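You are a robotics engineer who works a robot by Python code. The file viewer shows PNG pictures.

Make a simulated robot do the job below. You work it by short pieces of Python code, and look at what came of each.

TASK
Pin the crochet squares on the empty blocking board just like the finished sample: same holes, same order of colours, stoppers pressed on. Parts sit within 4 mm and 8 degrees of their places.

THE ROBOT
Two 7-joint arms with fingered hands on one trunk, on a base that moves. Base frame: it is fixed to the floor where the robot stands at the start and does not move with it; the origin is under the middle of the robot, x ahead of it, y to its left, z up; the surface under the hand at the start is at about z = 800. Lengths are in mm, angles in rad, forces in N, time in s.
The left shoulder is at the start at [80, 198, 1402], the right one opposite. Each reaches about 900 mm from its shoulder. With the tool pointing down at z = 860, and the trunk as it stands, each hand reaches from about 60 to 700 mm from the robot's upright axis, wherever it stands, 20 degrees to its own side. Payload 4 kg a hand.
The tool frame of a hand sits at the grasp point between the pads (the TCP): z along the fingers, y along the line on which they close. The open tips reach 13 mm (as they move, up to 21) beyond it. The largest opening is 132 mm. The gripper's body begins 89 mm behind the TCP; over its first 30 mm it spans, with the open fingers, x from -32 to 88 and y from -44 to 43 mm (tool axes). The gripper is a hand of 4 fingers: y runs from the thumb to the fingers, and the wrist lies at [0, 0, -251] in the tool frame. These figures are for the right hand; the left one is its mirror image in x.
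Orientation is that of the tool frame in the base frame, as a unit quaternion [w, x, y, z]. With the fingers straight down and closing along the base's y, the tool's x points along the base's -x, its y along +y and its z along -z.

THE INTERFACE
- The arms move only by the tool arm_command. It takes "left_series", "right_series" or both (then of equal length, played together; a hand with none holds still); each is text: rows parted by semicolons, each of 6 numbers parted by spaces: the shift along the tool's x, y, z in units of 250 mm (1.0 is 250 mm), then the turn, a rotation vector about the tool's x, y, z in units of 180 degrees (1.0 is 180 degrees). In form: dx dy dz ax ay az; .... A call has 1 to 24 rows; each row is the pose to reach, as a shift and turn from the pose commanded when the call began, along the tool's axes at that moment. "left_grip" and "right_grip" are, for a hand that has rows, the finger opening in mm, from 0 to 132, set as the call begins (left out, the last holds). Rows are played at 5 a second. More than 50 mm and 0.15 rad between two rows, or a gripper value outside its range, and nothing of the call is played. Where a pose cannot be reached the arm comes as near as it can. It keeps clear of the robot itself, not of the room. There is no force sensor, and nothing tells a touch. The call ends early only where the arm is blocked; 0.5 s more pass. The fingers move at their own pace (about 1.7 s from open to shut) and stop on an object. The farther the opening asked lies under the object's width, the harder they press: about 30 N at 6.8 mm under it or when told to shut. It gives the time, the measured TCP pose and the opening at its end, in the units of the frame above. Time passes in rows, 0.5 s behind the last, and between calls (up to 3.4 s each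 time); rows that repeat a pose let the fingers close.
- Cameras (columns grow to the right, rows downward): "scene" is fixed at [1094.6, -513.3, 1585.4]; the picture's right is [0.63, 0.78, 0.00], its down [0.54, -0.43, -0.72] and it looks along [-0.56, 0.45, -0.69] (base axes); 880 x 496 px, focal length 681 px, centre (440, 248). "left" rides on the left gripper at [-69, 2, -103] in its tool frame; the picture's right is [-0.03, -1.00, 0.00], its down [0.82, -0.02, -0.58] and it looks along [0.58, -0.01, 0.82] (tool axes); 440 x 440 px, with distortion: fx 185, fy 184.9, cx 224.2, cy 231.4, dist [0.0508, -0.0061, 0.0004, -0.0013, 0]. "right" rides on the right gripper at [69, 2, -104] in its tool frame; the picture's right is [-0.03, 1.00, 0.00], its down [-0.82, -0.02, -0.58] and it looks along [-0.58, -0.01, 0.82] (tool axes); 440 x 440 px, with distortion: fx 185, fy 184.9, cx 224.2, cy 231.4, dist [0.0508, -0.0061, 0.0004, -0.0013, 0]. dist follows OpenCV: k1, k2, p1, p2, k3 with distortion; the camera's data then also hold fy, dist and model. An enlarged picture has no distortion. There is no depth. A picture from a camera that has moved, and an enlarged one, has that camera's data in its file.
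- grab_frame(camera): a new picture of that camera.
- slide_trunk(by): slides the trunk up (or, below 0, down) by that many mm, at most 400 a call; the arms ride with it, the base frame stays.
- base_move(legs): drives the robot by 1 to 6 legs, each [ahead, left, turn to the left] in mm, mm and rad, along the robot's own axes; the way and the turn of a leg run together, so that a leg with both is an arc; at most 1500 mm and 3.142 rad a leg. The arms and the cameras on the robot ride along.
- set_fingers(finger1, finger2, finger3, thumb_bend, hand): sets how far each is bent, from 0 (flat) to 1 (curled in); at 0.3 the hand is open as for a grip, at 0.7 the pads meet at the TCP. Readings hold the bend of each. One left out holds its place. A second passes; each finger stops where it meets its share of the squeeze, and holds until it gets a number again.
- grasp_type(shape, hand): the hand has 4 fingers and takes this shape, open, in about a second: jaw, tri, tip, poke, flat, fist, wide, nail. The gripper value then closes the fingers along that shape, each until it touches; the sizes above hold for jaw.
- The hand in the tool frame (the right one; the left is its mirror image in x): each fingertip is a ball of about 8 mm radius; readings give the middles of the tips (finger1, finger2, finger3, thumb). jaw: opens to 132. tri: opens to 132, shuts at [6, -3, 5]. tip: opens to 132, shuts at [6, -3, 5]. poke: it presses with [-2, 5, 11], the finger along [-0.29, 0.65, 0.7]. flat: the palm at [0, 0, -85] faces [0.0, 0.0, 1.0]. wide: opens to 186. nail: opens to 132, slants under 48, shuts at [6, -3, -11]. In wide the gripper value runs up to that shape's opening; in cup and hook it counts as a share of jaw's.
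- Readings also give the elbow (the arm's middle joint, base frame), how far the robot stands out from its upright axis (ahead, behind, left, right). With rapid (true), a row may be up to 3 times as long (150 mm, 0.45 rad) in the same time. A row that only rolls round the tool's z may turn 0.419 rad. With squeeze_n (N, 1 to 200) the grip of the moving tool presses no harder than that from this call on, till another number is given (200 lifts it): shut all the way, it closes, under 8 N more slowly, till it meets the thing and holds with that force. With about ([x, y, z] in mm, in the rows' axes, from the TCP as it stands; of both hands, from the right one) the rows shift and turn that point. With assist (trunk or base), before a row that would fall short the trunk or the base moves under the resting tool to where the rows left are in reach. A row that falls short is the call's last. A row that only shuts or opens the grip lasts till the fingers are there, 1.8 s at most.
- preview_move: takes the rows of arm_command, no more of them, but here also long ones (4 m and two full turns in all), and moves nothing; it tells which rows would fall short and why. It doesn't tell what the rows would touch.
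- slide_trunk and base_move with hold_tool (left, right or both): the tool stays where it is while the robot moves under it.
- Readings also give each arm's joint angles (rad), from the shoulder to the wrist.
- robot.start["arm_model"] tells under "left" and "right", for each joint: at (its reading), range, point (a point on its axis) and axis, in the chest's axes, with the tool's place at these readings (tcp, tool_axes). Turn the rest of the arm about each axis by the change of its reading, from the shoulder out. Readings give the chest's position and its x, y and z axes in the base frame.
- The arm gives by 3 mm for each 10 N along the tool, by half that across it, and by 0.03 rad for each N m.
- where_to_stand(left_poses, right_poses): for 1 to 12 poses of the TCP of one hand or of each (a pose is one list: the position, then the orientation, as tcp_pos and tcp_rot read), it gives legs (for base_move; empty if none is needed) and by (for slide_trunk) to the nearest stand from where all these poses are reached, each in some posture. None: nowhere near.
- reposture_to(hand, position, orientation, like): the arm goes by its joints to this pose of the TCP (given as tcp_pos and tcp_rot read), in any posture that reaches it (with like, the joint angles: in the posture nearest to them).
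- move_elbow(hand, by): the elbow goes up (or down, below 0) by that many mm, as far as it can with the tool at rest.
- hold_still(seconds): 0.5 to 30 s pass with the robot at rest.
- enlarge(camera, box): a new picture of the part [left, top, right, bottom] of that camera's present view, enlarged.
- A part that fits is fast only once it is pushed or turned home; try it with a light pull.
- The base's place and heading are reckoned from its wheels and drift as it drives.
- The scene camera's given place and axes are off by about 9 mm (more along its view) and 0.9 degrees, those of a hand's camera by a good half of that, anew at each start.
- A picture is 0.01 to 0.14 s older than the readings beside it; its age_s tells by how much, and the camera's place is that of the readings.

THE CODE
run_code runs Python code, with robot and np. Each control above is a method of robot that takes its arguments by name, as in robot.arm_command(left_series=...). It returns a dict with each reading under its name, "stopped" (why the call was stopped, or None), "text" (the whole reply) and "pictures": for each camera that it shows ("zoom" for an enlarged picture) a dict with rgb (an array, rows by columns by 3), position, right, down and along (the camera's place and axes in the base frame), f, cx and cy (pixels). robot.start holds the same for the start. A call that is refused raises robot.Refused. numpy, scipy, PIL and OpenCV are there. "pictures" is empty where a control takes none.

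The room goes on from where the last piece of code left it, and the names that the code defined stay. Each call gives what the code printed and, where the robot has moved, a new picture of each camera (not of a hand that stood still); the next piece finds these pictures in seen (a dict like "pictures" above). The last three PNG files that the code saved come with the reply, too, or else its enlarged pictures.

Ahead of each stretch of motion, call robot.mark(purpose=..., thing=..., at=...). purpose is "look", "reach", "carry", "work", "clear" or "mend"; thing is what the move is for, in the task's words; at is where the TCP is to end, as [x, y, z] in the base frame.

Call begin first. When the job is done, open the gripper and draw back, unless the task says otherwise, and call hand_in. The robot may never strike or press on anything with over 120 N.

Request:
begin()

```text
The code runs in /workdir/runs/start0.
time: 0.0
left_tcp_pos: [386.2, 42.6, 1049.5]
left_tcp_rot: [-0.001, 0.0, 1.0, 0.0]
left_gripper_width: 131.9
left_shape: jaw
left_bend: [0.3, 0.3, 0.3, 0.3]
left_fingertips: [[-17.5, 73.9, 5.5], [18.0, 73.6, 5.3], [17.1, -74.3, 4.7], [-17.5, -73.7, 5.3]]
left_joint angles: [-0.464, -0.646, 1.553, 1.143, 1.885, 2.82, -2.363]
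left_elbow: [127.2, 174.5, 1194.8]
right_tcp_pos: [382.6, -367.3, 1062.0]
right_tcp_rot: [0.0, 0.0, 1.0, 0.001]
right_gripper_width: 132.0
right_shape: jaw
right_bend: [0.3, 0.3, 0.3, 0.3]
right_fingertips: [[18.0, 74.2, 4.5], [-17.5, 74.4, 5.0], [-17.7, -74.1, 5.4], [17.5, -73.8, 5.4]]
right_joint angles: [0.515, -0.646, 1.62, 1.084, 1.859, 2.848, -0.227]
right_elbow: [130.9, -226.4, 1204.3]
trunk travel left (down, up): [-811.0, 29.0]
robot x, y, heading: [-0.5, -1.5, -0.003]
stands out: [481.0, 275.0, 318.0, 451.0]
chest position: [1.5, -1.0, 1402.6]
chest axes: [[1.0, 0.0, -0.0013], [0.0, 1.0, 0.0006], [0.0013, -0.0006, 1.0]]
at 0 s; pictures: scene, right, left
```

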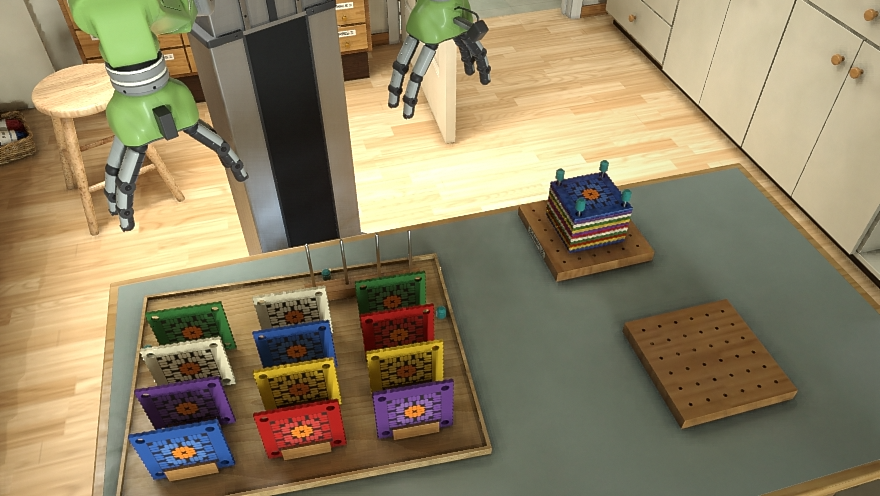

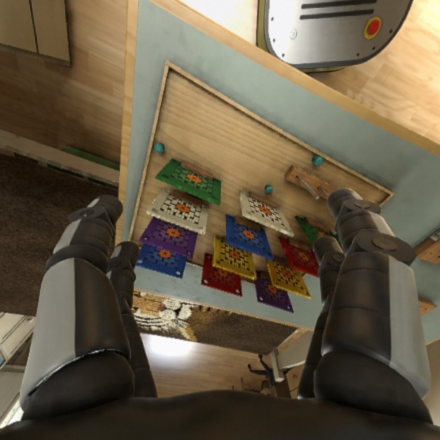

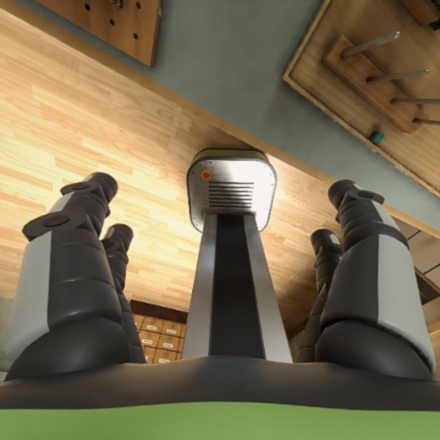

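```python
import numpy as np, cv2
from PIL import Image
print(robot.start.keys())
for k,v in robot.start['pictures'].items():
    print(k,{a:b for a,b in v.items() if a!='rgb'})
print(robot.start['arm_model'])
Z={}
def zoom(cam,box,name=None):
    r=robot.enlarge(camera=cam,box=box)
    p=r['pictures']['zoom']
    if name: Z[name]=p
    print(name,p['rgb'].shape,{a:b for a,b in p.items() if a!='rgb'})
    return p
zoom('scene',[505,145,665,295],'sample')
zoom('scene',[610,285,810,440],'board')
zoom('scene',[290,215,460,345],'pins')
```

```text
dict_keys(['stopped', 'text', 'time', 'left_tcp_pos', 'left_tcp_rot', 'left_gripper_width', 'left_shape', 'left_bend', 'left_fingertips', 'left_joint angles', 'left_elbow', 'right_tcp_pos', 'right_tcp_rot', 'right_gripper_width', 'right_shape', 'right_bend', 'right_fingertips', 'right_joint angles', 'right_elbow', 'trunk travel left (down, up)', 'robot x, y, heading', 'stands out', 'chest position', 'chest axes', 'pictures', 'arm_model'])
scene {'position': array([1094.6, -513.3, 1585.4]), 'right': array([0.6254, 0.7803, 0.    ]), 'down': array([ 0.5419, -0.4343, -0.7196]), 'along': array([-0.5615,  0.45  , -0.6944]), 'f': 681.4, 'cx': 440.0, 'cy': 248.0, 'age_s': 0.046}
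right {'position': array([ 312. , -364.8, 1165.3]), 'right': array([2.590e-02, 9.997e-01, 6.000e-04]), 'down': array([ 0.8155, -0.0216,  0.5783]), 'along': array([ 0.5781, -0.0145, -0.8158]), 'f': 185.0, 'cx': 224.2, 'cy': 231.4, 'fy': 184.9, 'dist': array([ 0.0508, -0.0061,  0.0004, -0.0013,  0.    ]), 'model': 'radial', 'age_s': 0.056}
left {'position': array([ 456. ,   46.4, 1153.1]), 'right': array([ 2.570e-02, -9.997e-01,  4.000e-04]), 'down': array([-0.8161, -0.0207,  0.5776]), 'along': array([-0.5774, -0.0151, -0.8163]), 'f': 185.0, 'cx': 224.2, 'cy': 231.4, 'fy': 184.9, 'dist': array([ 0.0508, -0.0061,  0.0004, -0.0013,  0.    ]), 'model': 'radial', 'age_s': 0.049}
{'left': {'at': [-0.46426, -0.64542, 1.55282, 1.14319, 1.88443, 2.81993, -2.36352], 'range': [[-1.8675, 1.8675], [-1.15192, 2.16421], [-0.45379, 1.65806], [0.03491, 2.56563], [-2.86234, 2.86234], [-2.86234, 2.86234], [-3.00197, 3.00197]], 'point': [[78.1, 198.5, 100.2], [78.2, 198.4, 0.1], [-11.9, 243.6, -134.2], [126.3, 174.3, -209.0], [218.6, 128.1, -195.7], [383.1, 45.7, -99.7], [383.2, 45.7, -169.7]], 'axis': [[-0.0013, 0.0006, 1.0], [-0.4478, -0.8941, 0.0], [-0.4478, -0.8941, 0.0], [-0.4478, -0.8941, 0.0], [-0.7926, 0.397, -0.4628], [-0.6177, 0.6081, 0.4987], [-0.0017, 0.0008, 1.0]], 'slides': [False, False, False, False, False, False, False], 'tcp': [383.5, 45.5, -351.1], 'tool_axes': [[-1.0, -0.0001, -0.0017], [-0.0001, 1.0, -0.0008], [0.0017, -0.0008, -1.0]]}, 'right': {'at': [0.51452, -0.64612, 1.62036, 1.08367, 1.85843, 2.84803, -0.22689], 'range': [[-1.8675, 1.8675], [-1.15192, 2.16421], [-0.45379, 1.65806], [0.03491, 2.56563], [-2.86234, 2.86234], [-2.86234, 2.86234], [-3.00197, 3.00197]], 'point': [[78.1, -196.6, 100.4], [78.2, -196.7, 0.4], [-9.6, -147.0, -133.9], [129.0, -225.4, -198.2],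 [218.8, -276.1, -184.2], [378.3, -366.3, -86.8], [378.4, -366.3, -156.8]], 'axis': [[0.0013, -0.0006, -1.0], [-0.4922, -0.8705, -0.0001], [-0.4922, -0.8705, -0.0001], [-0.4922, -0.8705, -0.0001], [0.7686, -0.4346, 0.4694], [0.8447, -0.1953, -0.4983], [0.002, -0.0007, -1.0]], 'slides': [False, False, False, False, False, False, False], 'tcp': [378.8, -366.5, -338.1], 'tool_axes': [[-1.0, 0.0001, -0.002], [0.0001, 1.0, -0.0007], [0.002, -0.0007, -1.0]]}}
sample (496, 880, 3) {'position': array([1094.6, -513.3, 1585.4]), 'right': array([0.6254, 0.7803, 0.    ]), 'down': array([ 0.5419, -0.4343, -0.7196]), 'along': array([-0.5615,  0.45  , -0.6944]), 'f': 2253.1, 'cx': -39.5, 'cy': 340.6, 'age_s': 0.046}
board (496, 880, 3) {'position': array([1094.6, -513.3, 1585.4]), 'right': array([0.6254, 0.7803, 0.    ]), 'down': array([ 0.5419, -0.4343, -0.7196]), 'along': array([-0.5615,  0.45  , -0.6944]), 'f': 2180.4, 'cx': -424.0, 'cy': -118.4, 'age_s': 0.046}
pins (496, 880, 3) {'position': array([1094.6, -513.3, 1585.4]), 'right': array([0.6254, 0.7803, 0.    ]), 'down': array([ 0.5419, -0.4343, -0.7196]), 'along': array([-0.5615,  0.45  , -0.6944]), 'f': 2599.7, 'cx': 688.0, 'cy': 125.9, 'age_s': 0.046}
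at 0 s; pictures: 002_zoom.png, 003_zoom.png, 004_zoom.png
```

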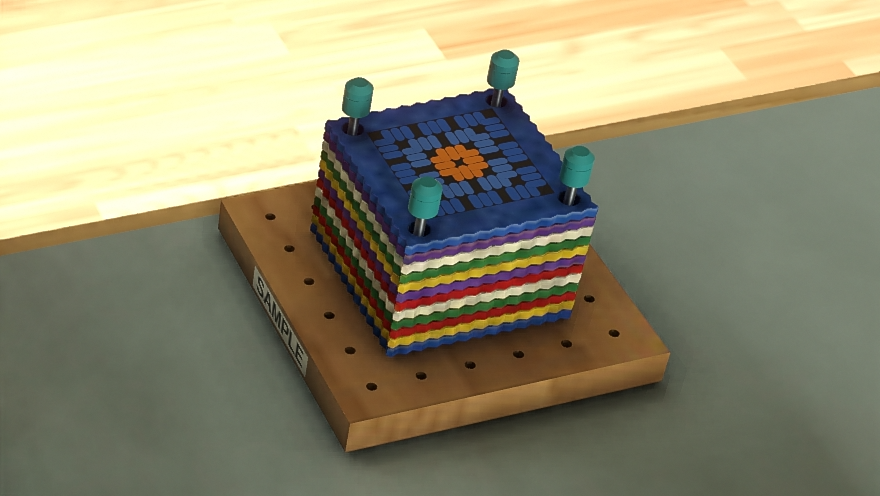

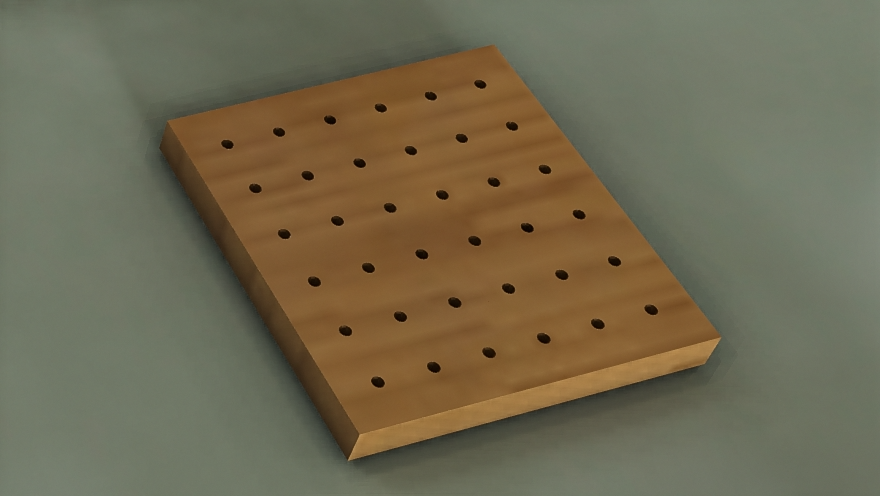

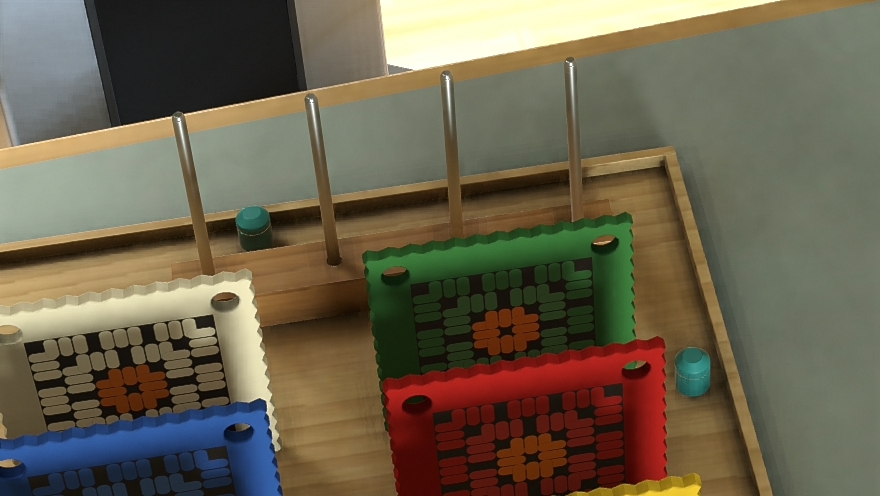

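```python
zoom('scene',[535,170,645,262],'sample2')
zoom('scene',[110,280,350,496],'trayL')
zoom('scene',[280,250,500,480],'trayR')
```

```text
sample2 (496, 880, 3) {'position': array([1094.6, -513.3, 1585.4]), 'right': array([0.6254, 0.7803, 0.    ]), 'down': array([ 0.5419, -0.4343, -0.7196]), 'along': array([-0.5615,  0.45  , -0.6944]), 'f': 3673.5, 'cx': -368.7, 'cy': 420.5, 'age_s': 0.046}
trayL (496, 880, 3) {'position': array([1094.6, -513.3, 1585.4]), 'right': array([0.6254, 0.7803, 0.    ]), 'down': array([ 0.5419, -0.4343, -0.7196]), 'along': array([-0.5615,  0.45  , -0.6944]), 'f': 1564.6, 'cx': 922.2, 'cy': -73.5, 'age_s': 0.046}
trayR (496, 880, 3) {'position': array([1094.6, -513.3, 1585.4]), 'right': array([0.6254, 0.7803, 0.    ]), 'down': array([ 0.5419, -0.4343, -0.7196]), 'along': array([-0.5615,  0.45  , -0.6944]), 'f': 1469.4, 'cx': 547.8, 'cy': -4.3, 'age_s': 0.046}
at 0 s; pictures: 005_zoom.png, 006_zoom.png, 007_zoom.png
```

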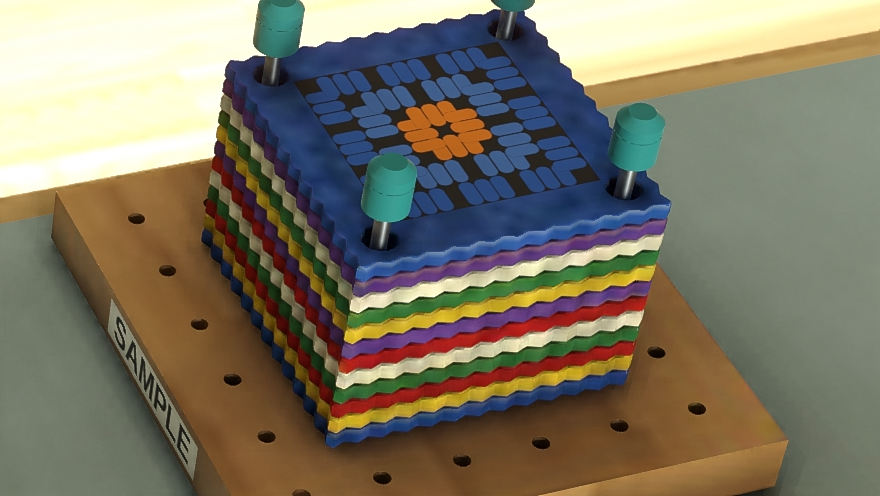

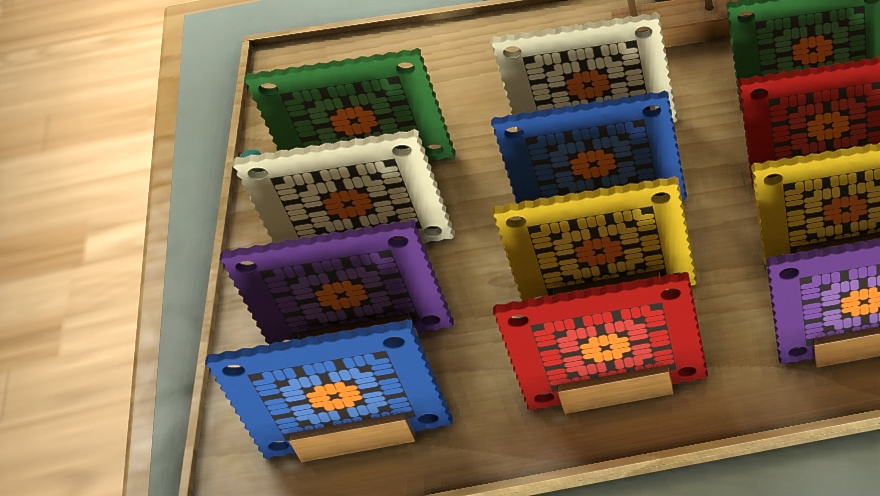

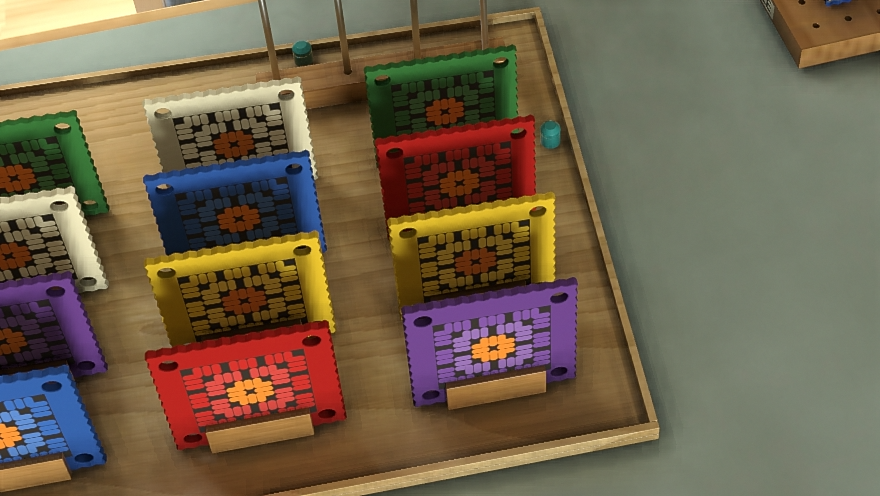

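```python
zoom('right',[130,120,270,290],'r1')
zoom('right',[230,130,400,320],'r2')
zoom('left',[280,0,440,160],'l1')
```

```text
r1 (440, 440, 3) {'position': array([ 312. , -364.8, 1165.3]), 'right': array([2.590e-02, 9.997e-01, 6.000e-04]), 'down': array([ 0.8155, -0.0216,  0.5783]), 'along': array([ 0.5781, -0.0145, -0.8158]), 'f': 485.0, 'cx': 281.7, 'cy': 287.1, 'age_s': 0.056}
r2 (440, 440, 3) {'position': array([ 312. , -364.8, 1165.3]), 'right': array([2.590e-02, 9.997e-01, 6.000e-04]), 'down': array([ 0.8155, -0.0216,  0.5783]), 'along': array([ 0.5781, -0.0145, -0.8158]), 'f': 433.6, 'cx': 14.1, 'cy': 234.6, 'age_s': 0.056}
l1 (440, 440, 3) {'position': array([ 456. ,   46.4, 1153.1]), 'right': array([ 2.570e-02, -9.997e-01,  4.000e-04]), 'down': array([-0.8161, -0.0207,  0.5776]), 'along': array([-0.5774, -0.0151, -0.8163]), 'f': 535.5, 'cx': -153.3, 'cy': 634.4, 'age_s': 0.049}
at 0 s; pictures: 008_zoom.png, 009_zoom.png, 010_zoom.png
```

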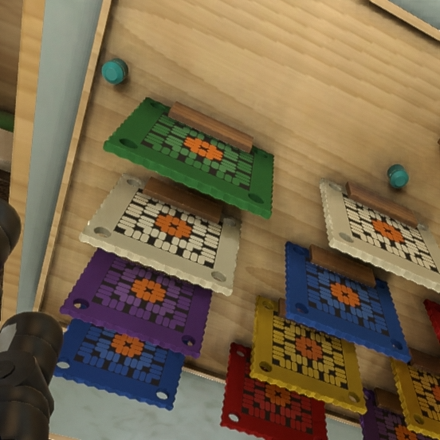

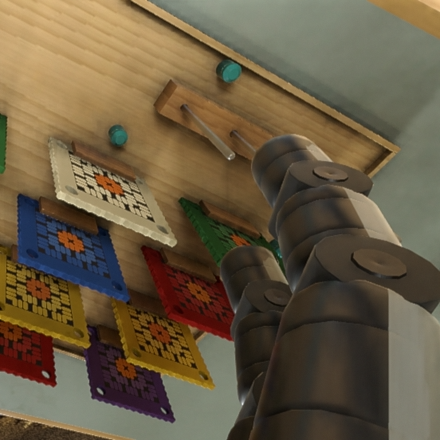

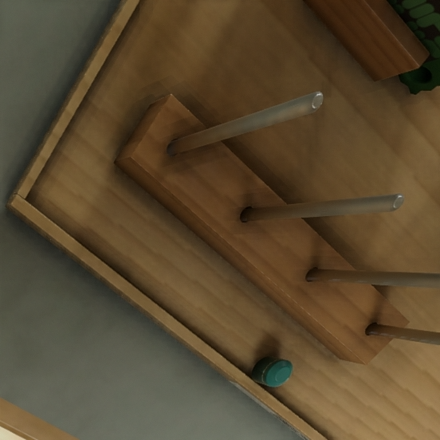

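```python
np.set_printoptions(precision=1,suppress=True,linewidth=160)
from scipy.spatial.transform import Rotation as Rot
from scipy.optimize import least_squares
def ray(p,u,v):
    if 'dist' in p and p.get('dist') is not None:
        K=np.array([[p['f'],0,p['cx']],[0,p.get('fy',p['f']),p['cy']],[0,0,1.]])
        x,y=cv2.undistortPoints(np.array([[[u,v]]],float),K,np.array(p['dist'],float))[0,0]
    else:
        x=(u-p['cx'])/p['f']; y=(v-p['cy'])/p['f']
    d=np.array(p['along'])+x*np.array(p['right'])+y*np.array(p['down'])
    return np.array(p['position'],float),d/np.linalg.norm(d)
def onz(p,u,v,z):
    o,d=ray(p,u,v); return o+d*(z-o[2])/d[2]
def proj(p,X):
    X=np.atleast_2d(np.array(X,float))-p['position']
    c=np.stack([X@p['right'],X@p['down'],X@p['along']],1)
    if 'dist' in p and p.get('dist') is not None:
        K=np.array([[p['f'],0,p['cx']],[0,p.get('fy',p['f']),p['cy']],[0,0,1.]])
        return cv2.projectPoints(c,np.zeros(3),np.zeros(3),K,np.array(p['dist'],float))[0][:,0]
    return np.stack([p['cx']+p['f']*c[:,0]/c[:,2],p['cy']+p['f']*c[:,1]/c[:,2]],1)
def tri(obs):
    A=np.zeros((3,3));b=np.zeros(3);rs=[]
    for p,u,v in obs:
        o,d=ray(p,u,v);M=np.eye(3)-np.outer(d,d);A+=M;b+=M@o;rs.append((o,M))
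    X=np.linalg.solve(A,b)
    return X,[float(np.linalg.norm(M@(X-o))) for o,M in rs]
S0=robot.start['pictures']
print('pin tops')
print(tri([(Z['pins'],570,61),(Z['l1'],317,100)]))
print(tri([(Z['pins'],446,74),(Z['l1'],398,202)]))
print(tri([(Z['pins'],178,116),(Z['r2'],231,156)]))
print('stopper',tri([(Z['pins'],253,215),(Z['l1'],277,373),(Z['r2'],231,72)]))
print('tray corner',tri([(Z['pins'],674,148),(Z['l1'],8,203),(Z['r2'],399,148)]))
print('pin base',tri([(Z['pins'],333,262),(Z['l1'],312,275),(Z['r2'],236,134)]))
for uv in [(227,144),(480,84),(377,382),(651,310),(168,121),(494,44),(720,338),(360,435)]:
    print('board',onz(Z['board'],*uv,818))
print(onz(Z['board'],349,461,800))
for uv in [(270,216),(371,386),(614,333),(589,298),(222,199),(349,424),(669,353)]:
    print('sample',onz(Z['sample'],*uv,818))
for uv in [(110,285),(742,164),(880,292),(880,462),(735,496)]:
    print('table',onz(S0['scene'],*uv,800))
```

```text
pin tops
(array([500.6, -96.9, 921.8]), [2.0985467257564836, 2.0985467257563397])
(array([ 477. , -137.2,  921.7]), [2.069868600227562, 2.069868600227546])
(array([ 432.5, -228.3,  916.3]), [3.565097805296178, 3.56509780529607])
stopper (array([ 408.2, -195.7,  822.4]), [5.217384167467854, 1.1184166169021517, 4.665156129623732])
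tray corner (array([478.8, -31. , 814.7]), [3.5454374317740984, 1.65443943575743, 2.627730031436424])
pin base (array([ 455. , -185.3,  829.8]), [3.215659100820329, 1.8358569978560686, 1.9827364077786696])
board [790.4 106.4 818. ]
board [840.6 225.9 818. ]
board [909.4  55.4 818. ]
board [959.9 174.8 818. ]
board [765.   96.1 818. ]
board [830.1 252.2 818. ]
board [985.7 184.6 818. ]
board [920.4  29.5 818. ]
[921.   28.8 800. ]
sample [501.9 168.1 818. ]
sample [621.9 118.3 818. ]
sample [671.  238.4 818. ]
sample [646.8 248.6 818. ]
sample [476.4 158.  818. ]
sample [633.1  91.7 818. ]
sample [697.  248.2 818. ]
table [ 200.5 -461.3  800. ]
table [639.3 588.1 800. ]
table [964.6 468.2 800. ]
table [1105.3  184.3  800. ]
table [1017.8    3.9  800. ]
at 0 s; pictures: none, as the robot has not moved
```

```python
zoom('scene',[80,70,270,240],'handR')
zoom('scene',[370,0,510,125],'handL')
zoom('right',[240,0,440,110],'baseR')
```

```text
handR (496, 880, 3) {'position': array([1094.6, -513.3, 1585.4]), 'right': array([0.6, 0.8, 0. ]), 'down': array([ 0.5, -0.4, -0.7]), 'along': array([-0.6,  0.5, -0.7]), 'f': 1988.0, 'cx': 1213.2, 'cy': 519.3, 'age_s': 0.046}
handL (496, 880, 3) {'position': array([1094.6, -513.3, 1585.4]), 'right': array([0.6, 0.8, 0. ]), 'down': array([ 0.5, -0.4, -0.7]), 'along': array([-0.6,  0.5, -0.7]), 'f': 2703.7, 'cx': 440.0, 'cy': 984.1, 'age_s': 0.046}
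baseR (440, 440, 3) {'position': array([ 312. , -364.8, 1165.3]), 'right': array([0., 1., 0.]), 'down': array([ 0.8, -0. ,  0.6]), 'along': array([ 0.6, -0. , -0.8]), 'f': 432.3, 'cx': -35.7, 'cy': 514.9, 'age_s': 0.056}
at 0 s; pictures: 011_zoom.png, 012_zoom.png, 013_zoom.png
```

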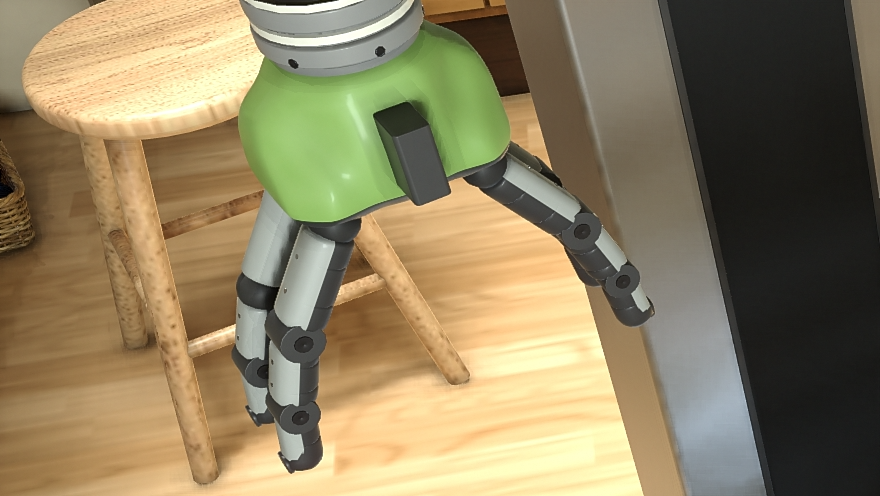

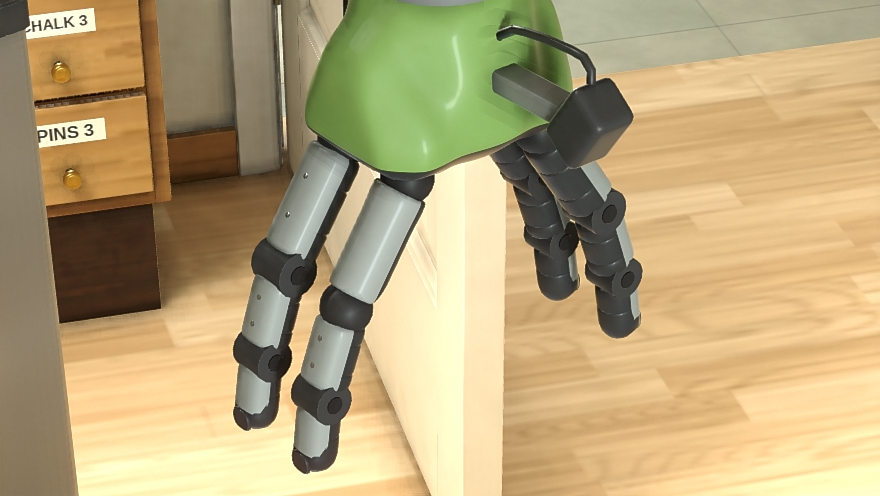

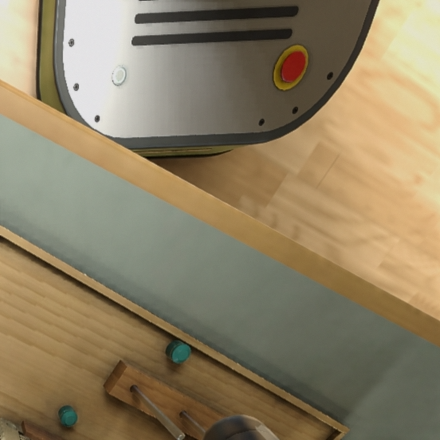

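```python
np.set_printoptions(precision=2,suppress=True,linewidth=160)
th=np.radians(-22.7)
U=np.array([np.cos(th),np.sin(th),0]);V=np.array([-np.sin(th),np.cos(th),0]);W=np.array([0,0,1.])
RT=np.stack([U,V,W],1)
def T(X): return np.array(X)@RT
def B(t): return RT@np.array(t,float)
print('holes top of squares (table frame)')
for n,a,b in [('g1L',(268,87),(123,138)),('g1R',(405,67),(255,195)),('w1L',(258,174),(101,232)),('w1R',(402,150),(218,276)),('p1L',(246,266),(79,304)),('p1R',(397,241),(188,339)),('b1L',(233,370),(64,364)),('b1R',(393,342),(163,392)),('b2L',(514,132),(306,316)),('b2R',(652,111),(394,344)),('y2L',(516,222),(265,367)),('y2R',(660,198),(351,397)),('r2L',(518,321),(235,392))]:
    X,e=tri([(Z['trayL'],*a),(Z['r1'],*b)]);print(n,T(X),e[0])
for n,a,b in [('b1 lowL',(279,446),None),('b1 lowR',(428,419),None)]:
    print(n,T(onz(Z['trayL'],*a,820)))
for n,a in [('w2L',(163,114)),('w2R',(286,95)),('g3L',(382,79)),('g3R',(500,62)),('r3L',(394,153)),('r3R',(517,133)),('y3L',(408,233)),('y3R',(538,211)),('p3L',(422,322)),('p3R',(559,298)),('r2L',(168,366)),('r2R',(311,341))]:
    print(n,T(onz(Z['trayR'],*a,897)))
print('pins',[T(x) for x in [[500.6,-96.9,921.8],[477,-137.2,921.7],[432.5,-228.3,916.3]]])
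print('st',T([408.2,-195.7,822.4]),T(onz(S0['right'],160,148,818)),T(onz(S0['right'],269,189,818)),T(onz(S0['scene'],440,313,818)))
for uv in [(227,144),(480,84),(377,382),(651,310)]: print('board',T(onz(Z['board'],*uv,818)))
for uv in [(270,216),(371,386),(614,333),(589,298)]: print('sample',T(onz(Z['sample'],*uv,818)))
for z in (885,890,895):
    print(z,[T(onz(Z['sample'],*uv,z)) for uv in [(353,130),(499,103),(421,230),(570,199)]])
print('base front',[T(onz(Z['baseR'],*uv,250)) for uv in [(150,155),(260,145),(370,40),(38,60)]])
```

```text
holes top of squares (table frame)
g1L [ 542.79 -259.36  894.56] 7.339343002462969
g1R [ 549.52 -180.81  892.91] 5.291979708961821
w1L [ 606.92 -262.25  895.59] 6.138009857838185
w1R [ 612.99 -184.82  895.15] 5.184857711706778
p1L [ 668.16 -266.84  897.31] 6.295242957184547
p1R [ 674.18 -189.6   895.87] 4.783266044365907
b1L [ 729.84 -270.37  898.17] 5.389220801633257
b1R [ 735.51 -193.93  896.55] 4.684851612895521
b2L [ 620.94 -120.62  899.33] 2.2506608558945094
b2R [624.9  -45.76 895.01] 3.777977940682487
y2L [ 680.43 -127.57  896.44] 4.2035273120027545
y2R [686.99 -51.26 896.76] 3.9322731817284042
r2L [ 731.17 -135.29  881.33] 5.404847578123995
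b1 lowL [ 729.45 -264.58  820.  ]
b1 lowR [ 735.26 -188.63  820.  ]
w2L [ 558.09 -113.97  897.  ]
w2R [563.35 -37.92 897.  ]
g3L [566.55  22.98 897.  ]
g3R [572.87  99.03 897.  ]
r3L [628.68  17.89 897.  ]
r3R [633.89  93.86 897.  ]
y3L [689.77  13.48 897.  ]
y3R [695.2   90.01 897.  ]
p3L [750.91   8.21 897.  ]
p3R [756.64  84.83 897.  ]
r2L [ 740.39 -128.36  897.  ]
r2R [746.11 -52.29 897.  ]
pins [array([499.22, 103.79, 921.8 ]), array([493. ,  57.5, 921.7]), array([487.1 , -43.71, 916.3 ])]
st [452.1  -23.01 822.4 ] [ 533.68 -293.6   818.  ] [530.49 -81.55 818.  ] [576.32 130.09 818.  ]
board [688.13 403.21 818.  ]
board [688.36 532.79 818.  ]
board [817.62 402.07 818.  ]
board [818.11 531.66 818.  ]
sample [398.2  348.73 818.  ]
sample [528.12 349.11 818.  ]
sample [527.07 478.86 818.  ]
sample [500.75 478.89 818.  ]
885 [array([419.41, 377.51, 885.  ]), array([419.6 , 456.62, 885.  ]), array([497.96, 378.54, 885.  ]), array([496.9 , 456.51, 885.  ])]
890 [array([425.04, 374.45, 890.  ]), array([425.23, 453.  , 890.  ]), array([503.02, 375.47, 890.  ]), array([501.97, 452.89, 890.  ])]
895 [array([430.67, 371.39, 895.  ]), array([430.86, 449.37, 895.  ]), array([508.09, 372.4 , 895.  ]), array([507.05, 449.27, 895.  ])]
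base front [array([252.31,  41.28, 250.  ]), array([177.47, 199.63, 250.  ]), array([ 27.07, 263.92, 250.  ]), array([ 220.89, -178.57,  250.  ])]
at 0 s; pictures: none, as the robot has not moved
```

```python
print(tri([(S0['left'],206,175),(S0['right'],373,28)]))
zoom('left',[150,120,320,290],'baseL')
zoom('scene',[150,0,450,270],'col')
```

```text
(array([154.72, 127.09, 256.19]), [0.8091999534104829, 0.8091999534105071])
baseL (440, 440, 3) {'position': array([ 456. ,   46.4, 1153.1]), 'right': array([ 0.03, -1.  ,  0.  ]), 'down': array([-0.82, -0.02,  0.58]), 'along': array([-0.58, -0.02, -0.82]), 'f': 484.1, 'cx': 192.1, 'cy': 287.1, 'age_s': 0.049}
col (496, 880, 3) {'position': array([1094.6, -513.3, 1585.4]), 'right': array([0.63, 0.78, 0.  ]), 'down': array([ 0.54, -0.43, -0.72]), 'along': array([-0.56,  0.45, -0.69]), 'f': 1251.7, 'cx': 697.2, 'cy': 455.6, 'age_s': 0.046}
at 0 s; pictures: 014_zoom.png, 015_zoom.png
```

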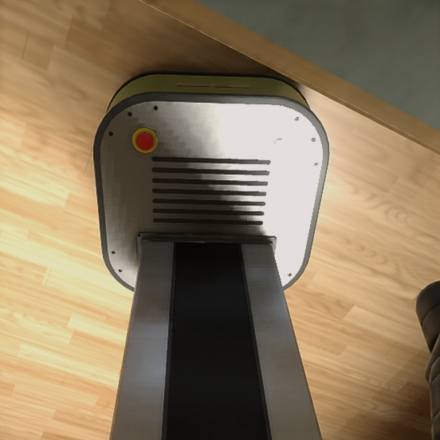

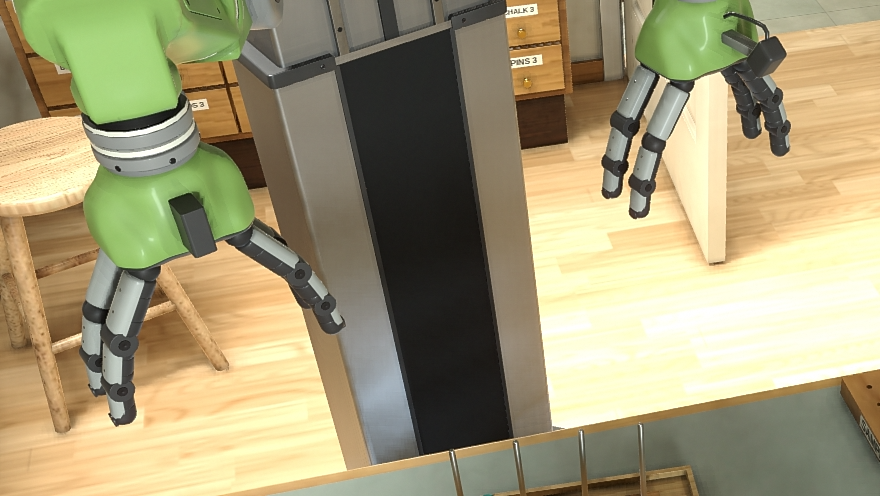

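```python
for uv in [(95,150),(110,110),(140,94),(210,94),(285,97),(315,115),(328,150),(315,250),(300,280),(105,250),(130,285)]:
    print(uv,onz(Z['baseL'],*uv,256))
print('col',onz(Z['baseL'],138,236,256),onz(Z['baseL'],276,240,256))
print('skirt',[onz(Z['baseL'],*uv,60) for uv in [(140,76),(210,73),(280,78),(305,100)]])
AM=robot.start['arm_model']
def rodr(a,t):
    K=np.array([[0,-a[2],a[1]],[a[2],0,-a[0]],[-a[1],a[0],0]]);return np.eye(3)+np.sin(t)*K+(1-np.cos(t))*K@K
class Arm:
    def __init__(s,h):
        m=AM[h];s.q0=np.array(m['at']);s.rg=np.array(m['range']);s.P=np.array(m['point']);s.A=np.array(m['axis']);s.A/=np.linalg.norm(s.A,axis=1)[:,None]
        s.t=np.array(m['tcp']);s.R=Rot.from_matrix(np.array(m['tool_axes']).T).as_matrix()
    def fk(s,q,full=False):
        R=np.eye(3);t=np.zeros(3);ps=[];ax=[]
        for i in range(7):
            ps.append(R@s.P[i]+t);ax.append(R@s.A[i])
            Ri=rodr(s.A[i],q[i]-s.q0[i]);t=R@(s.P[i]-Ri@s.P[i])+t;R=R@Ri
        if full: return R@s.t+t,R@s.R,np.array(ps),np.array(ax)
        return R@s.t+t,R@s.R
    def ik(s,p,R,q,it=60,mar=0.03):
        q=np.array(q,float);lo=s.rg[:,0]+mar;hi=s.rg[:,1]-mar
        for k in range(it):
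            pp,RR,ps,ax=s.fk(q,True)
            e=np.r_[(p-pp)/300,Rot.from_matrix(R@RR.T).as_rotvec()]
            if np.linalg.norm(e)<3e-4:break
            J=np.vstack([np.cross(ax,pp-ps).T/300,ax.T])
            fr=np.ones(7,bool)
            for _ in range(3):
                Jf=J*fr;dq=Jf.T@np.linalg.solve(Jf@Jf.T+1e-3*np.eye(6),e)
                bad=((q<=lo)&(dq<0))|((q>=hi)&(dq>0))
                if not bad.any():break
                fr&=~bad
            m=np.abs(dq).max()
            if m>0.3:dq*=0.3/m
            q=np.clip(q+dq,lo,hi)
        return q,np.linalg.norm(e)
AR=Arm('right');AL=Arm('left')
# max wrist reach by elevation
best={}
for q2 in np.linspace(*AR.rg[1],60):
  for q3 in np.linspace(*AR.rg[2],25):
    for q4 in np.linspace(*AR.rg[3],12):
        q=AR.q0.copy();q[0]=0;q[1:4]=q2,q3,q4
        ps=AR.fk(q,True)[2];w=ps[5]-ps[1];k=int(round(w[2]/50))*50
        if w[0]>best.get(k,(0,))[0]:best[k]=(round(w[0]),round(w[2]),q[1:4].round(2))
for k in sorted(best):print(k,best[k])
```

```text
(95, 150) [134.28 221.51 256.  ]
(110, 110) [208.78 187.83 256.  ]
(140, 94) [237.77 132.74 256.  ]
(210, 94) [240.94   8.85 256.  ]
(285, 97) [ 239.26 -124.6   256.  ]
(315, 115) [ 209.45 -183.28  256.  ]
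(328, 150) [ 145.55 -219.02  256.  ]
(315, 250) [ -73.98 -232.29  256.  ]
(300, 280) [-152.85 -212.08  256.  ]
(105, 250) [-85.49 219.8  256.  ]
(130, 285) [-176.3   170.45  256.  ]
col [-49.27 147.43 256.  ] [ -51.5  -145.22  256.  ]
skirt [array([226.48, 150.28,  60.  ]), array([236.19,   2.63,  60.  ]), array([ 230.11, -146.1 ,   60.  ]), array([ 186.79, -206.25,   60.  ])]
-650 (159, -626, array([ 0.2 , -0.1 ,  0.26]))
-600 (295, -575, array([ 0.42, -0.1 ,  0.26]))
-550 (372, -526, array([ 0.76, -0.37,  0.26]))
-500 (434, -478, array([ 0.82, -0.28,  0.26]))
-450 (485, -427, array([ 0.93, -0.28,  0.26]))
-400 (525, -375, array([ 0.98, -0.37,  0.5 ]))
-350 (556, -329, array([ 0.98, -0.1 ,  0.26]))
-300 (584, -275, array([ 1.21, -0.28,  0.26]))
-250 (605, -226, array([ 1.1 , -0.01,  0.26]))
-200 (621, -175, array([ 1.26, -0.28,  0.5 ]))
-150 (634, -127, array([ 1.32, -0.1 ,  0.26]))
-100 (640, -91, array([ 1.38, -0.1 ,  0.26]))
-50 (645, -30, array([ 1.6 , -0.28,  0.26]))
0 (647, 12, array([ 1.6 , -0.19,  0.26]))
50 (645, 48, array([ 1.66, -0.19,  0.26]))
100 (641, 79, array([ 1.77, -0.28,  0.26]))
150 (634, 126, array([ 1.71, -0.1 ,  0.26]))
200 (620, 177, array([ 1.88, -0.37,  0.5 ]))
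250 (606, 225, array([ 1.94, -0.19,  0.26]))
300 (582, 279, array([ 2.05, -0.37,  0.5 ]))
350 (557, 329, array([ 2.05, -0.1 ,  0.26]))
400 (524, 377, array([ 2.16, -0.28,  0.5 ]))
450 (477, 426, array([2.05, 0.16, 0.26]))
500 (426, 477, array([2.16, 0.16, 0.26]))
550 (329, 532, array([2.16, 0.25, 0.5 ]))
at 0 s; pictures: none, as the robot has not moved
```

```python
d2r=np.radians
def Rz(a): return rodr(np.array([0,0,1.]),a)
def Rpin(az,p):
    a=d2r(az);p=d2r(p)
    z=np.array([np.cos(p)*np.cos(a),np.cos(p)*np.sin(a),-np.sin(p)]);x=np.array([np.sin(p)*np.cos(a),np.sin(p)*np.sin(a),np.cos(p)])
    return np.stack([x,np.cross(z,x),z],1)
def Rsq(d,e,phi):
    # d: from held edge into the square, e: camera side, in the square's plane
    f=d2r(phi);z=np.cos(f)*d-np.sin(f)*e;x=np.sin(f)*d+np.cos(f)*e
    return np.stack([x,np.cross(z,x),z],1)
eu,ev,ez=np.eye(3)
ra=d2r(-4.3);ru=Rz(ra)@eu;rv=Rz(ra)@ev
def tochest(st,p,R):
    Rb=Rz(d2r(st[2]));return Rb.T@(np.array(p,float)-np.array([st[0],st[1],st[3]])),Rb.T@R
def wrist_solutions(arm,p,R,n=9):
    # analytic-ish: wrist centre, scan over q3, both wrist branches through numeric ik
    out=[]
    w=p-251.3*R[:,2]
    s=arm.P[1];dx=w-s;az=np.arctan2(dx[1],dx[0])
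    w0=arm.P[5]-s;az0=np.arctan2(w0[1],w0[0])
    q1=arm.q0[0]+(az-az0)*np.sign(arm.A[0][2])
    if not arm.rg[0,0]<q1<arm.rg[0,1]: return out
    r=np.hypot(dx[0],dx[1]);h=dx[2]
    def pl(X):
        d=X-s;return complex(d[0]*np.cos(az0)+d[1]*np.sin(az0),d[2])
    l1=pl(arm.P[2]);l2=pl(arm.P[3])-l1;l3=pl(arm.P[5])-pl(arm.P[3]);tg=complex(r,h)
    for q3 in np.linspace(arm.rg[2,0]+.02,arm.rg[2,1]-.02,n):
        e=l1+l2*np.exp(1j*(q3-arm.q0[2]));f=l3*np.exp(1j*(q3-arm.q0[2]))
        c=(abs(tg)**2-abs(e)**2-abs(f)**2)/(2*abs(e)*abs(f))
        if abs(c)>1: continue
        for sg in (1,):
            dq4=sg*np.arccos(c)-np.angle(f/e);q4=arm.q0[3]+dq4
            q2=arm.q0[1]+np.angle(tg/(e+f*np.exp(1j*dq4)))
            if not(arm.rg[3,0]<q4<arm.rg[3,1] and arm.rg[1,0]<q2<arm.rg[1,1]):continue
            R4=rodr(arm.A[0],q1-arm.q0[0])@rodr(arm.A[1],q2-arm.q0[1]+q3-arm.q0[2]+dq4)
            M=R4.T@R@arm.R.T
            a5,a6,a7=arm.A[4:7];t7=M@a7
            # rot6 so that a5.(R6 a7)=a5.t7
            A_=a5@a7-(a5@a6)*(a6@a7);B_=a5@np.cross(a6,a7);C_=a5@t7-(a5@a6)*(a6@a7)
            m=np.hypot(A_,B_)
            if abs(C_)>m: continue
            for s6 in (1,-1):
                d6=np.arctan2(B_,A_)+s6*np.arccos(C_/m);R6=rodr(a6,d6);v1=R6@a7
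                v1p=v1-a5*(a5@v1);v2p=t7-a5*(a5@t7);d5=np.arctan2(a5@np.cross(v1p,v2p),v1p@v2p)
                R7=R6.T@rodr(a5,d5).T@M;d7=Rot.from_matrix(R7).as_rotvec()@a7
                q=np.array([q1,q2,q3,q4,*((arm.q0[4:]+[d5,d6,d7]+np.pi)%(2*np.pi)-np.pi)])
                if np.all(q>arm.rg[:,0])&np.all(q<arm.rg[:,1]): out.append(q)
    return out
p,R=AR.fk(AR.q0);print(np.array(wrist_solutions(AR,p,R,30)))
SQ={'g1':(546,-220),'w1':(610,-223),'p1':(671,-228),'b1':(733,-232),'w2':(561,-76),'b2':(623,-82),'y2':(684,-87),'r2':(743,-90),'g3':(570,61),'r3':(631,56),'y3':(692,52),'p3':(754,47)}
def sqposes(phi,side=1,tilt=6):
    P={}
    for k in ['g1','b1','g3','p3','w2']:
        for z in (896,1005): P[k+str(z)]=((*SQ[k],z),Rsq(-ez,side*rv,side*phi))
    d=np.array([0,np.cos(d2r(tilt)),-np.sin(d2r(tilt))])
    P['hi']=((753,429,940),Rsq(ev,-side*eu,side*phi));P['lo']=((753,429,845),Rsq(d,-side*eu,side*phi))
    return P
def test(st,P,br=1,show=False,arm=AR):
    ok=0;miss=[]
    for k,(p,R) in P.items():
        s=[q for q in wrist_solutions(arm,*tochest(st,p,R)) if q[5]*br>0]
        if s: ok+=1
        else: miss.append(k)
        if show: print(k,len(s),s[len(s)//2] if s else None)
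    return miss
def umax(h):
    h=d2r(h);return 363-20-(120+122*abs(np.cos(h))+108*abs(np.sin(h)))
for phi in (0,15,25):
  for side in (1,-1):
    res=[]
    for h in (22.7,35,45,60):
        for vb in range(0,400,50):
            for zc in (1250,1300,1350,1400,1430):
                st=(umax(h),vb,h,zc);m=test(st,sqposes(phi,side));res.append((len(m),np.round(st),m))
    res.sort(key=lambda r:r[0]);print(phi,side,sum(r[0]==0 for r in res),res[:4])
```

```text
[[ 0.51 -0.66  1.64  1.07  1.89  2.82 -0.2 ]
 [ 0.51 -0.66  1.64  1.07  1.26 -2.82 -0.83]]
0 1 0 [(2, array([  69.,    0.,   23., 1350.]), ['hi', 'lo']), (2, array([  69.,    0.,   23., 1400.]), ['hi', 'lo']), (2, array([  69.,   50.,   23., 1350.]), ['hi', 'lo']), (2, array([  69.,   50.,   23., 1400.]), ['hi', 'lo'])]
0 -1 0 [(2, array([  69.,    0.,   23., 1350.]), ['hi', 'lo']), (2, array([  69.,    0.,   23., 1400.]), ['hi', 'lo']), (2, array([  69.,    0.,   23., 1430.]), ['hi', 'lo']), (2, array([  69.,   50.,   23., 1350.]), ['hi', 'lo'])]
15 1 1 [(0, array([  68.,  150.,   60., 1350.]), []), (1, array([  69.,  200.,   23., 1350.]), ['lo']), (1, array([  69.,  250.,   23., 1300.]), ['g31005']), (1, array([  69.,  250.,   23., 1350.]), ['lo'])]
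15 -1 1 [(0, array([  68.,  150.,   60., 1350.]), []), (1, array([  69.,  200.,   23., 1350.]), ['lo']), (1, array([  69.,  250.,   23., 1300.]), ['g31005']), (1, array([  69.,  250.,   23., 1350.]), ['lo'])]
25 1 11 [(0, array([  69.,  350.,   23., 1300.]), []), (0, array([  61.,  200.,   35., 1350.]), []), (0, array([  61.,  250.,   35., 1350.]), []), (0, array([  61.,  300.,   35., 1350.]), [])]
25 -1 11 [(0, array([  69.,  350.,   23., 1300.]), []), (0, array([  61.,  200.,   35., 1350.]), []), (0, array([  61.,  250.,   35., 1350.]), []), (0, array([  61.,  300.,   35., 1350.]), [])]
at 0 s; pictures: none, as the robot has not moved
```

```python
PIN=[(487,-44),(490,7),(493,57),(499,104)]
HOLE=[(792,506),(792,428),(714,507),(714,429)]
def pinposes(a1,a2,p):
    P={}
    for i in (0,3):
        for z in (890,960): P['p%d_%d'%(i,z)]=((*PIN[i],z),Rpin(a1,p))
    for i in range(4):
        for z in (875,930): P['h%d_%d'%(i,z)]=((*HOLE[i],z),Rpin(a2,p))
    return P
for br in (1,-1):
  for a1 in (-30,-15,0,15,30):
    for a2 in (45,55):
        res=[]
        for h in (22.7,35,45,60):
            for vb in range(100,500,50):
                for zc in (1300,1350,1400):
                    st=(umax(h),vb,h,zc);m=test(st,pinposes(a1,a2,15),br);res.append((len(m),np.round(st).tolist(),m))
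        res.sort(key=lambda r:r[0]);print(br,a1,a2,sum(r[0]==0 for r in res),[r[1] for r in res if r[0]==0][:6] or res[0])
```

```text
1 -30 45 33 [[69.0, 150.0, 23.0, 1300.0], [69.0, 200.0, 23.0, 1300.0], [69.0, 200.0, 23.0, 1350.0], [69.0, 250.0, 23.0, 1300.0], [69.0, 250.0, 23.0, 1350.0], [69.0, 300.0, 23.0, 1300.0]]
1 -30 55 30 [[69.0, 150.0, 23.0, 1300.0], [69.0, 200.0, 23.0, 1300.0], [69.0, 250.0, 23.0, 1300.0], [69.0, 250.0, 23.0, 1350.0], [69.0, 300.0, 23.0, 1300.0], [69.0, 300.0, 23.0, 1350.0]]
1 -15 45 13 [[69.0, 150.0, 23.0, 1300.0], [69.0, 200.0, 23.0, 1300.0], [69.0, 250.0, 23.0, 1350.0], [69.0, 300.0, 23.0, 1350.0], [69.0, 300.0, 23.0, 1400.0], [69.0, 350.0, 23.0, 1350.0]]
1 -15 55 12 [[69.0, 150.0, 23.0, 1300.0], [69.0, 200.0, 23.0, 1300.0], [69.0, 250.0, 23.0, 1350.0], [69.0, 300.0, 23.0, 1350.0], [69.0, 350.0, 23.0, 1350.0], [69.0, 350.0, 23.0, 1400.0]]
1 0 45 10 [[69.0, 150.0, 23.0, 1300.0], [69.0, 200.0, 23.0, 1300.0], [69.0, 200.0, 23.0, 1350.0], [69.0, 250.0, 23.0, 1300.0], [69.0, 250.0, 23.0, 1350.0], [69.0, 300.0, 23.0, 1350.0]]
1 0 55 8 [[69.0, 150.0, 23.0, 1300.0], [69.0, 200.0, 23.0, 1300.0], [69.0, 250.0, 23.0, 1300.0], [69.0, 250.0, 23.0, 1350.0], [69.0, 300.0, 23.0, 1350.0], [69.0, 350.0, 23.0, 1300.0]]
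1 15 45 13 [[69.0, 150.0, 23.0, 1300.0], [69.0, 200.0, 23.0, 1300.0], [69.0, 250.0, 23.0, 1300.0], [69.0, 250.0, 23.0, 1350.0], [69.0, 300.0, 23.0, 1300.0], [69.0, 300.0, 23.0, 1350.0]]
1 15 55 12 [[69.0, 150.0, 23.0, 1300.0], [69.0, 200.0, 23.0, 1300.0], [69.0, 250.0, 23.0, 1300.0], [69.0, 250.0, 23.0, 1350.0], [69.0, 300.0, 23.0, 1300.0], [69.0, 300.0, 23.0, 1350.0]]
1 30 45 15 [[69.0, 200.0, 23.0, 1300.0], [69.0, 200.0, 23.0, 1350.0], [69.0, 250.0, 23.0, 1300.0], [69.0, 250.0, 23.0, 1350.0], [69.0, 300.0, 23.0, 1300.0], [69.0, 300.0, 23.0, 1350.0]]
1 30 55 13 [[69.0, 200.0, 23.0, 1300.0], [69.0, 250.0, 23.0, 1300.0], [69.0, 250.0, 23.0, 1350.0], [69.0, 300.0, 23.0, 1300.0], [69.0, 300.0, 23.0, 1350.0], [69.0, 350.0, 23.0, 1300.0]]
-1 -30 45 33 [[69.0, 150.0, 23.0, 1300.0], [69.0, 200.0, 23.0, 1300.0], [69.0, 200.0, 23.0, 1350.0], [69.0, 250.0, 23.0, 1300.0], [69.0, 250.0, 23.0, 1350.0], [69.0, 300.0, 23.0, 1300.0]]
-1 -30 55 32 [[69.0, 150.0, 23.0, 1300.0], [69.0, 200.0, 23.0, 1300.0], [69.0, 250.0, 23.0, 1300.0], [69.0, 250.0, 23.0, 1350.0], [69.0, 300.0, 23.0, 1300.0], [69.0, 300.0, 23.0, 1350.0]]
-1 -15 45 18 [[69.0, 200.0, 23.0, 1300.0], [69.0, 200.0, 23.0, 1350.0], [69.0, 250.0, 23.0, 1300.0], [69.0, 250.0, 23.0, 1350.0], [69.0, 300.0, 23.0, 1350.0], [69.0, 300.0, 23.0, 1400.0]]
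-1 -15 55 16 [[69.0, 200.0, 23.0, 1300.0], [69.0, 250.0, 23.0, 1300.0], [69.0, 250.0, 23.0, 1350.0], [69.0, 300.0, 23.0, 1350.0], [69.0, 350.0, 23.0, 1300.0], [69.0, 350.0, 23.0, 1350.0]]
-1 0 45 11 [[69.0, 150.0, 23.0, 1300.0], [69.0, 200.0, 23.0, 1300.0], [69.0, 200.0, 23.0, 1350.0], [69.0, 250.0, 23.0, 1300.0], [69.0, 250.0, 23.0, 1350.0], [69.0, 300.0, 23.0, 1300.0]]
-1 0 55 9 [[69.0, 150.0, 23.0, 1300.0], [69.0, 200.0, 23.0, 1300.0], [69.0, 250.0, 23.0, 1300.0], [69.0, 250.0, 23.0, 1350.0], [69.0, 300.0, 23.0, 1300.0], [69.0, 300.0, 23.0, 1350.0]]
-1 15 45 14 [[69.0, 150.0, 23.0, 1300.0], [69.0, 200.0, 23.0, 1300.0], [69.0, 200.0, 23.0, 1350.0], [69.0, 250.0, 23.0, 1300.0], [69.0, 250.0, 23.0, 1350.0], [69.0, 300.0, 23.0, 1300.0]]
-1 15 55 12 [[69.0, 150.0, 23.0, 1300.0], [69.0, 200.0, 23.0, 1300.0], [69.0, 250.0, 23.0, 1300.0], [69.0, 250.0, 23.0, 1350.0], [69.0, 300.0, 23.0, 1300.0], [69.0, 300.0, 23.0, 1350.0]]
-1 30 45 17 [[69.0, 150.0, 23.0, 1300.0], [69.0, 200.0, 23.0, 1300.0], [69.0, 200.0, 23.0, 1350.0], [69.0, 250.0, 23.0, 1300.0], [69.0, 250.0, 23.0, 1350.0], [69.0, 300.0, 23.0, 1300.0]]
-1 30 55 15 [[69.0, 150.0, 23.0, 1300.0], [69.0, 200.0, 23.0, 1300.0], [69.0, 250.0, 23.0, 1300.0], [69.0, 250.0, 23.0, 1350.0], [69.0, 300.0, 23.0, 1300.0], [69.0, 300.0, 23.0, 1350.0]]
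at 0 s; pictures: none, as the robot has not moved
```

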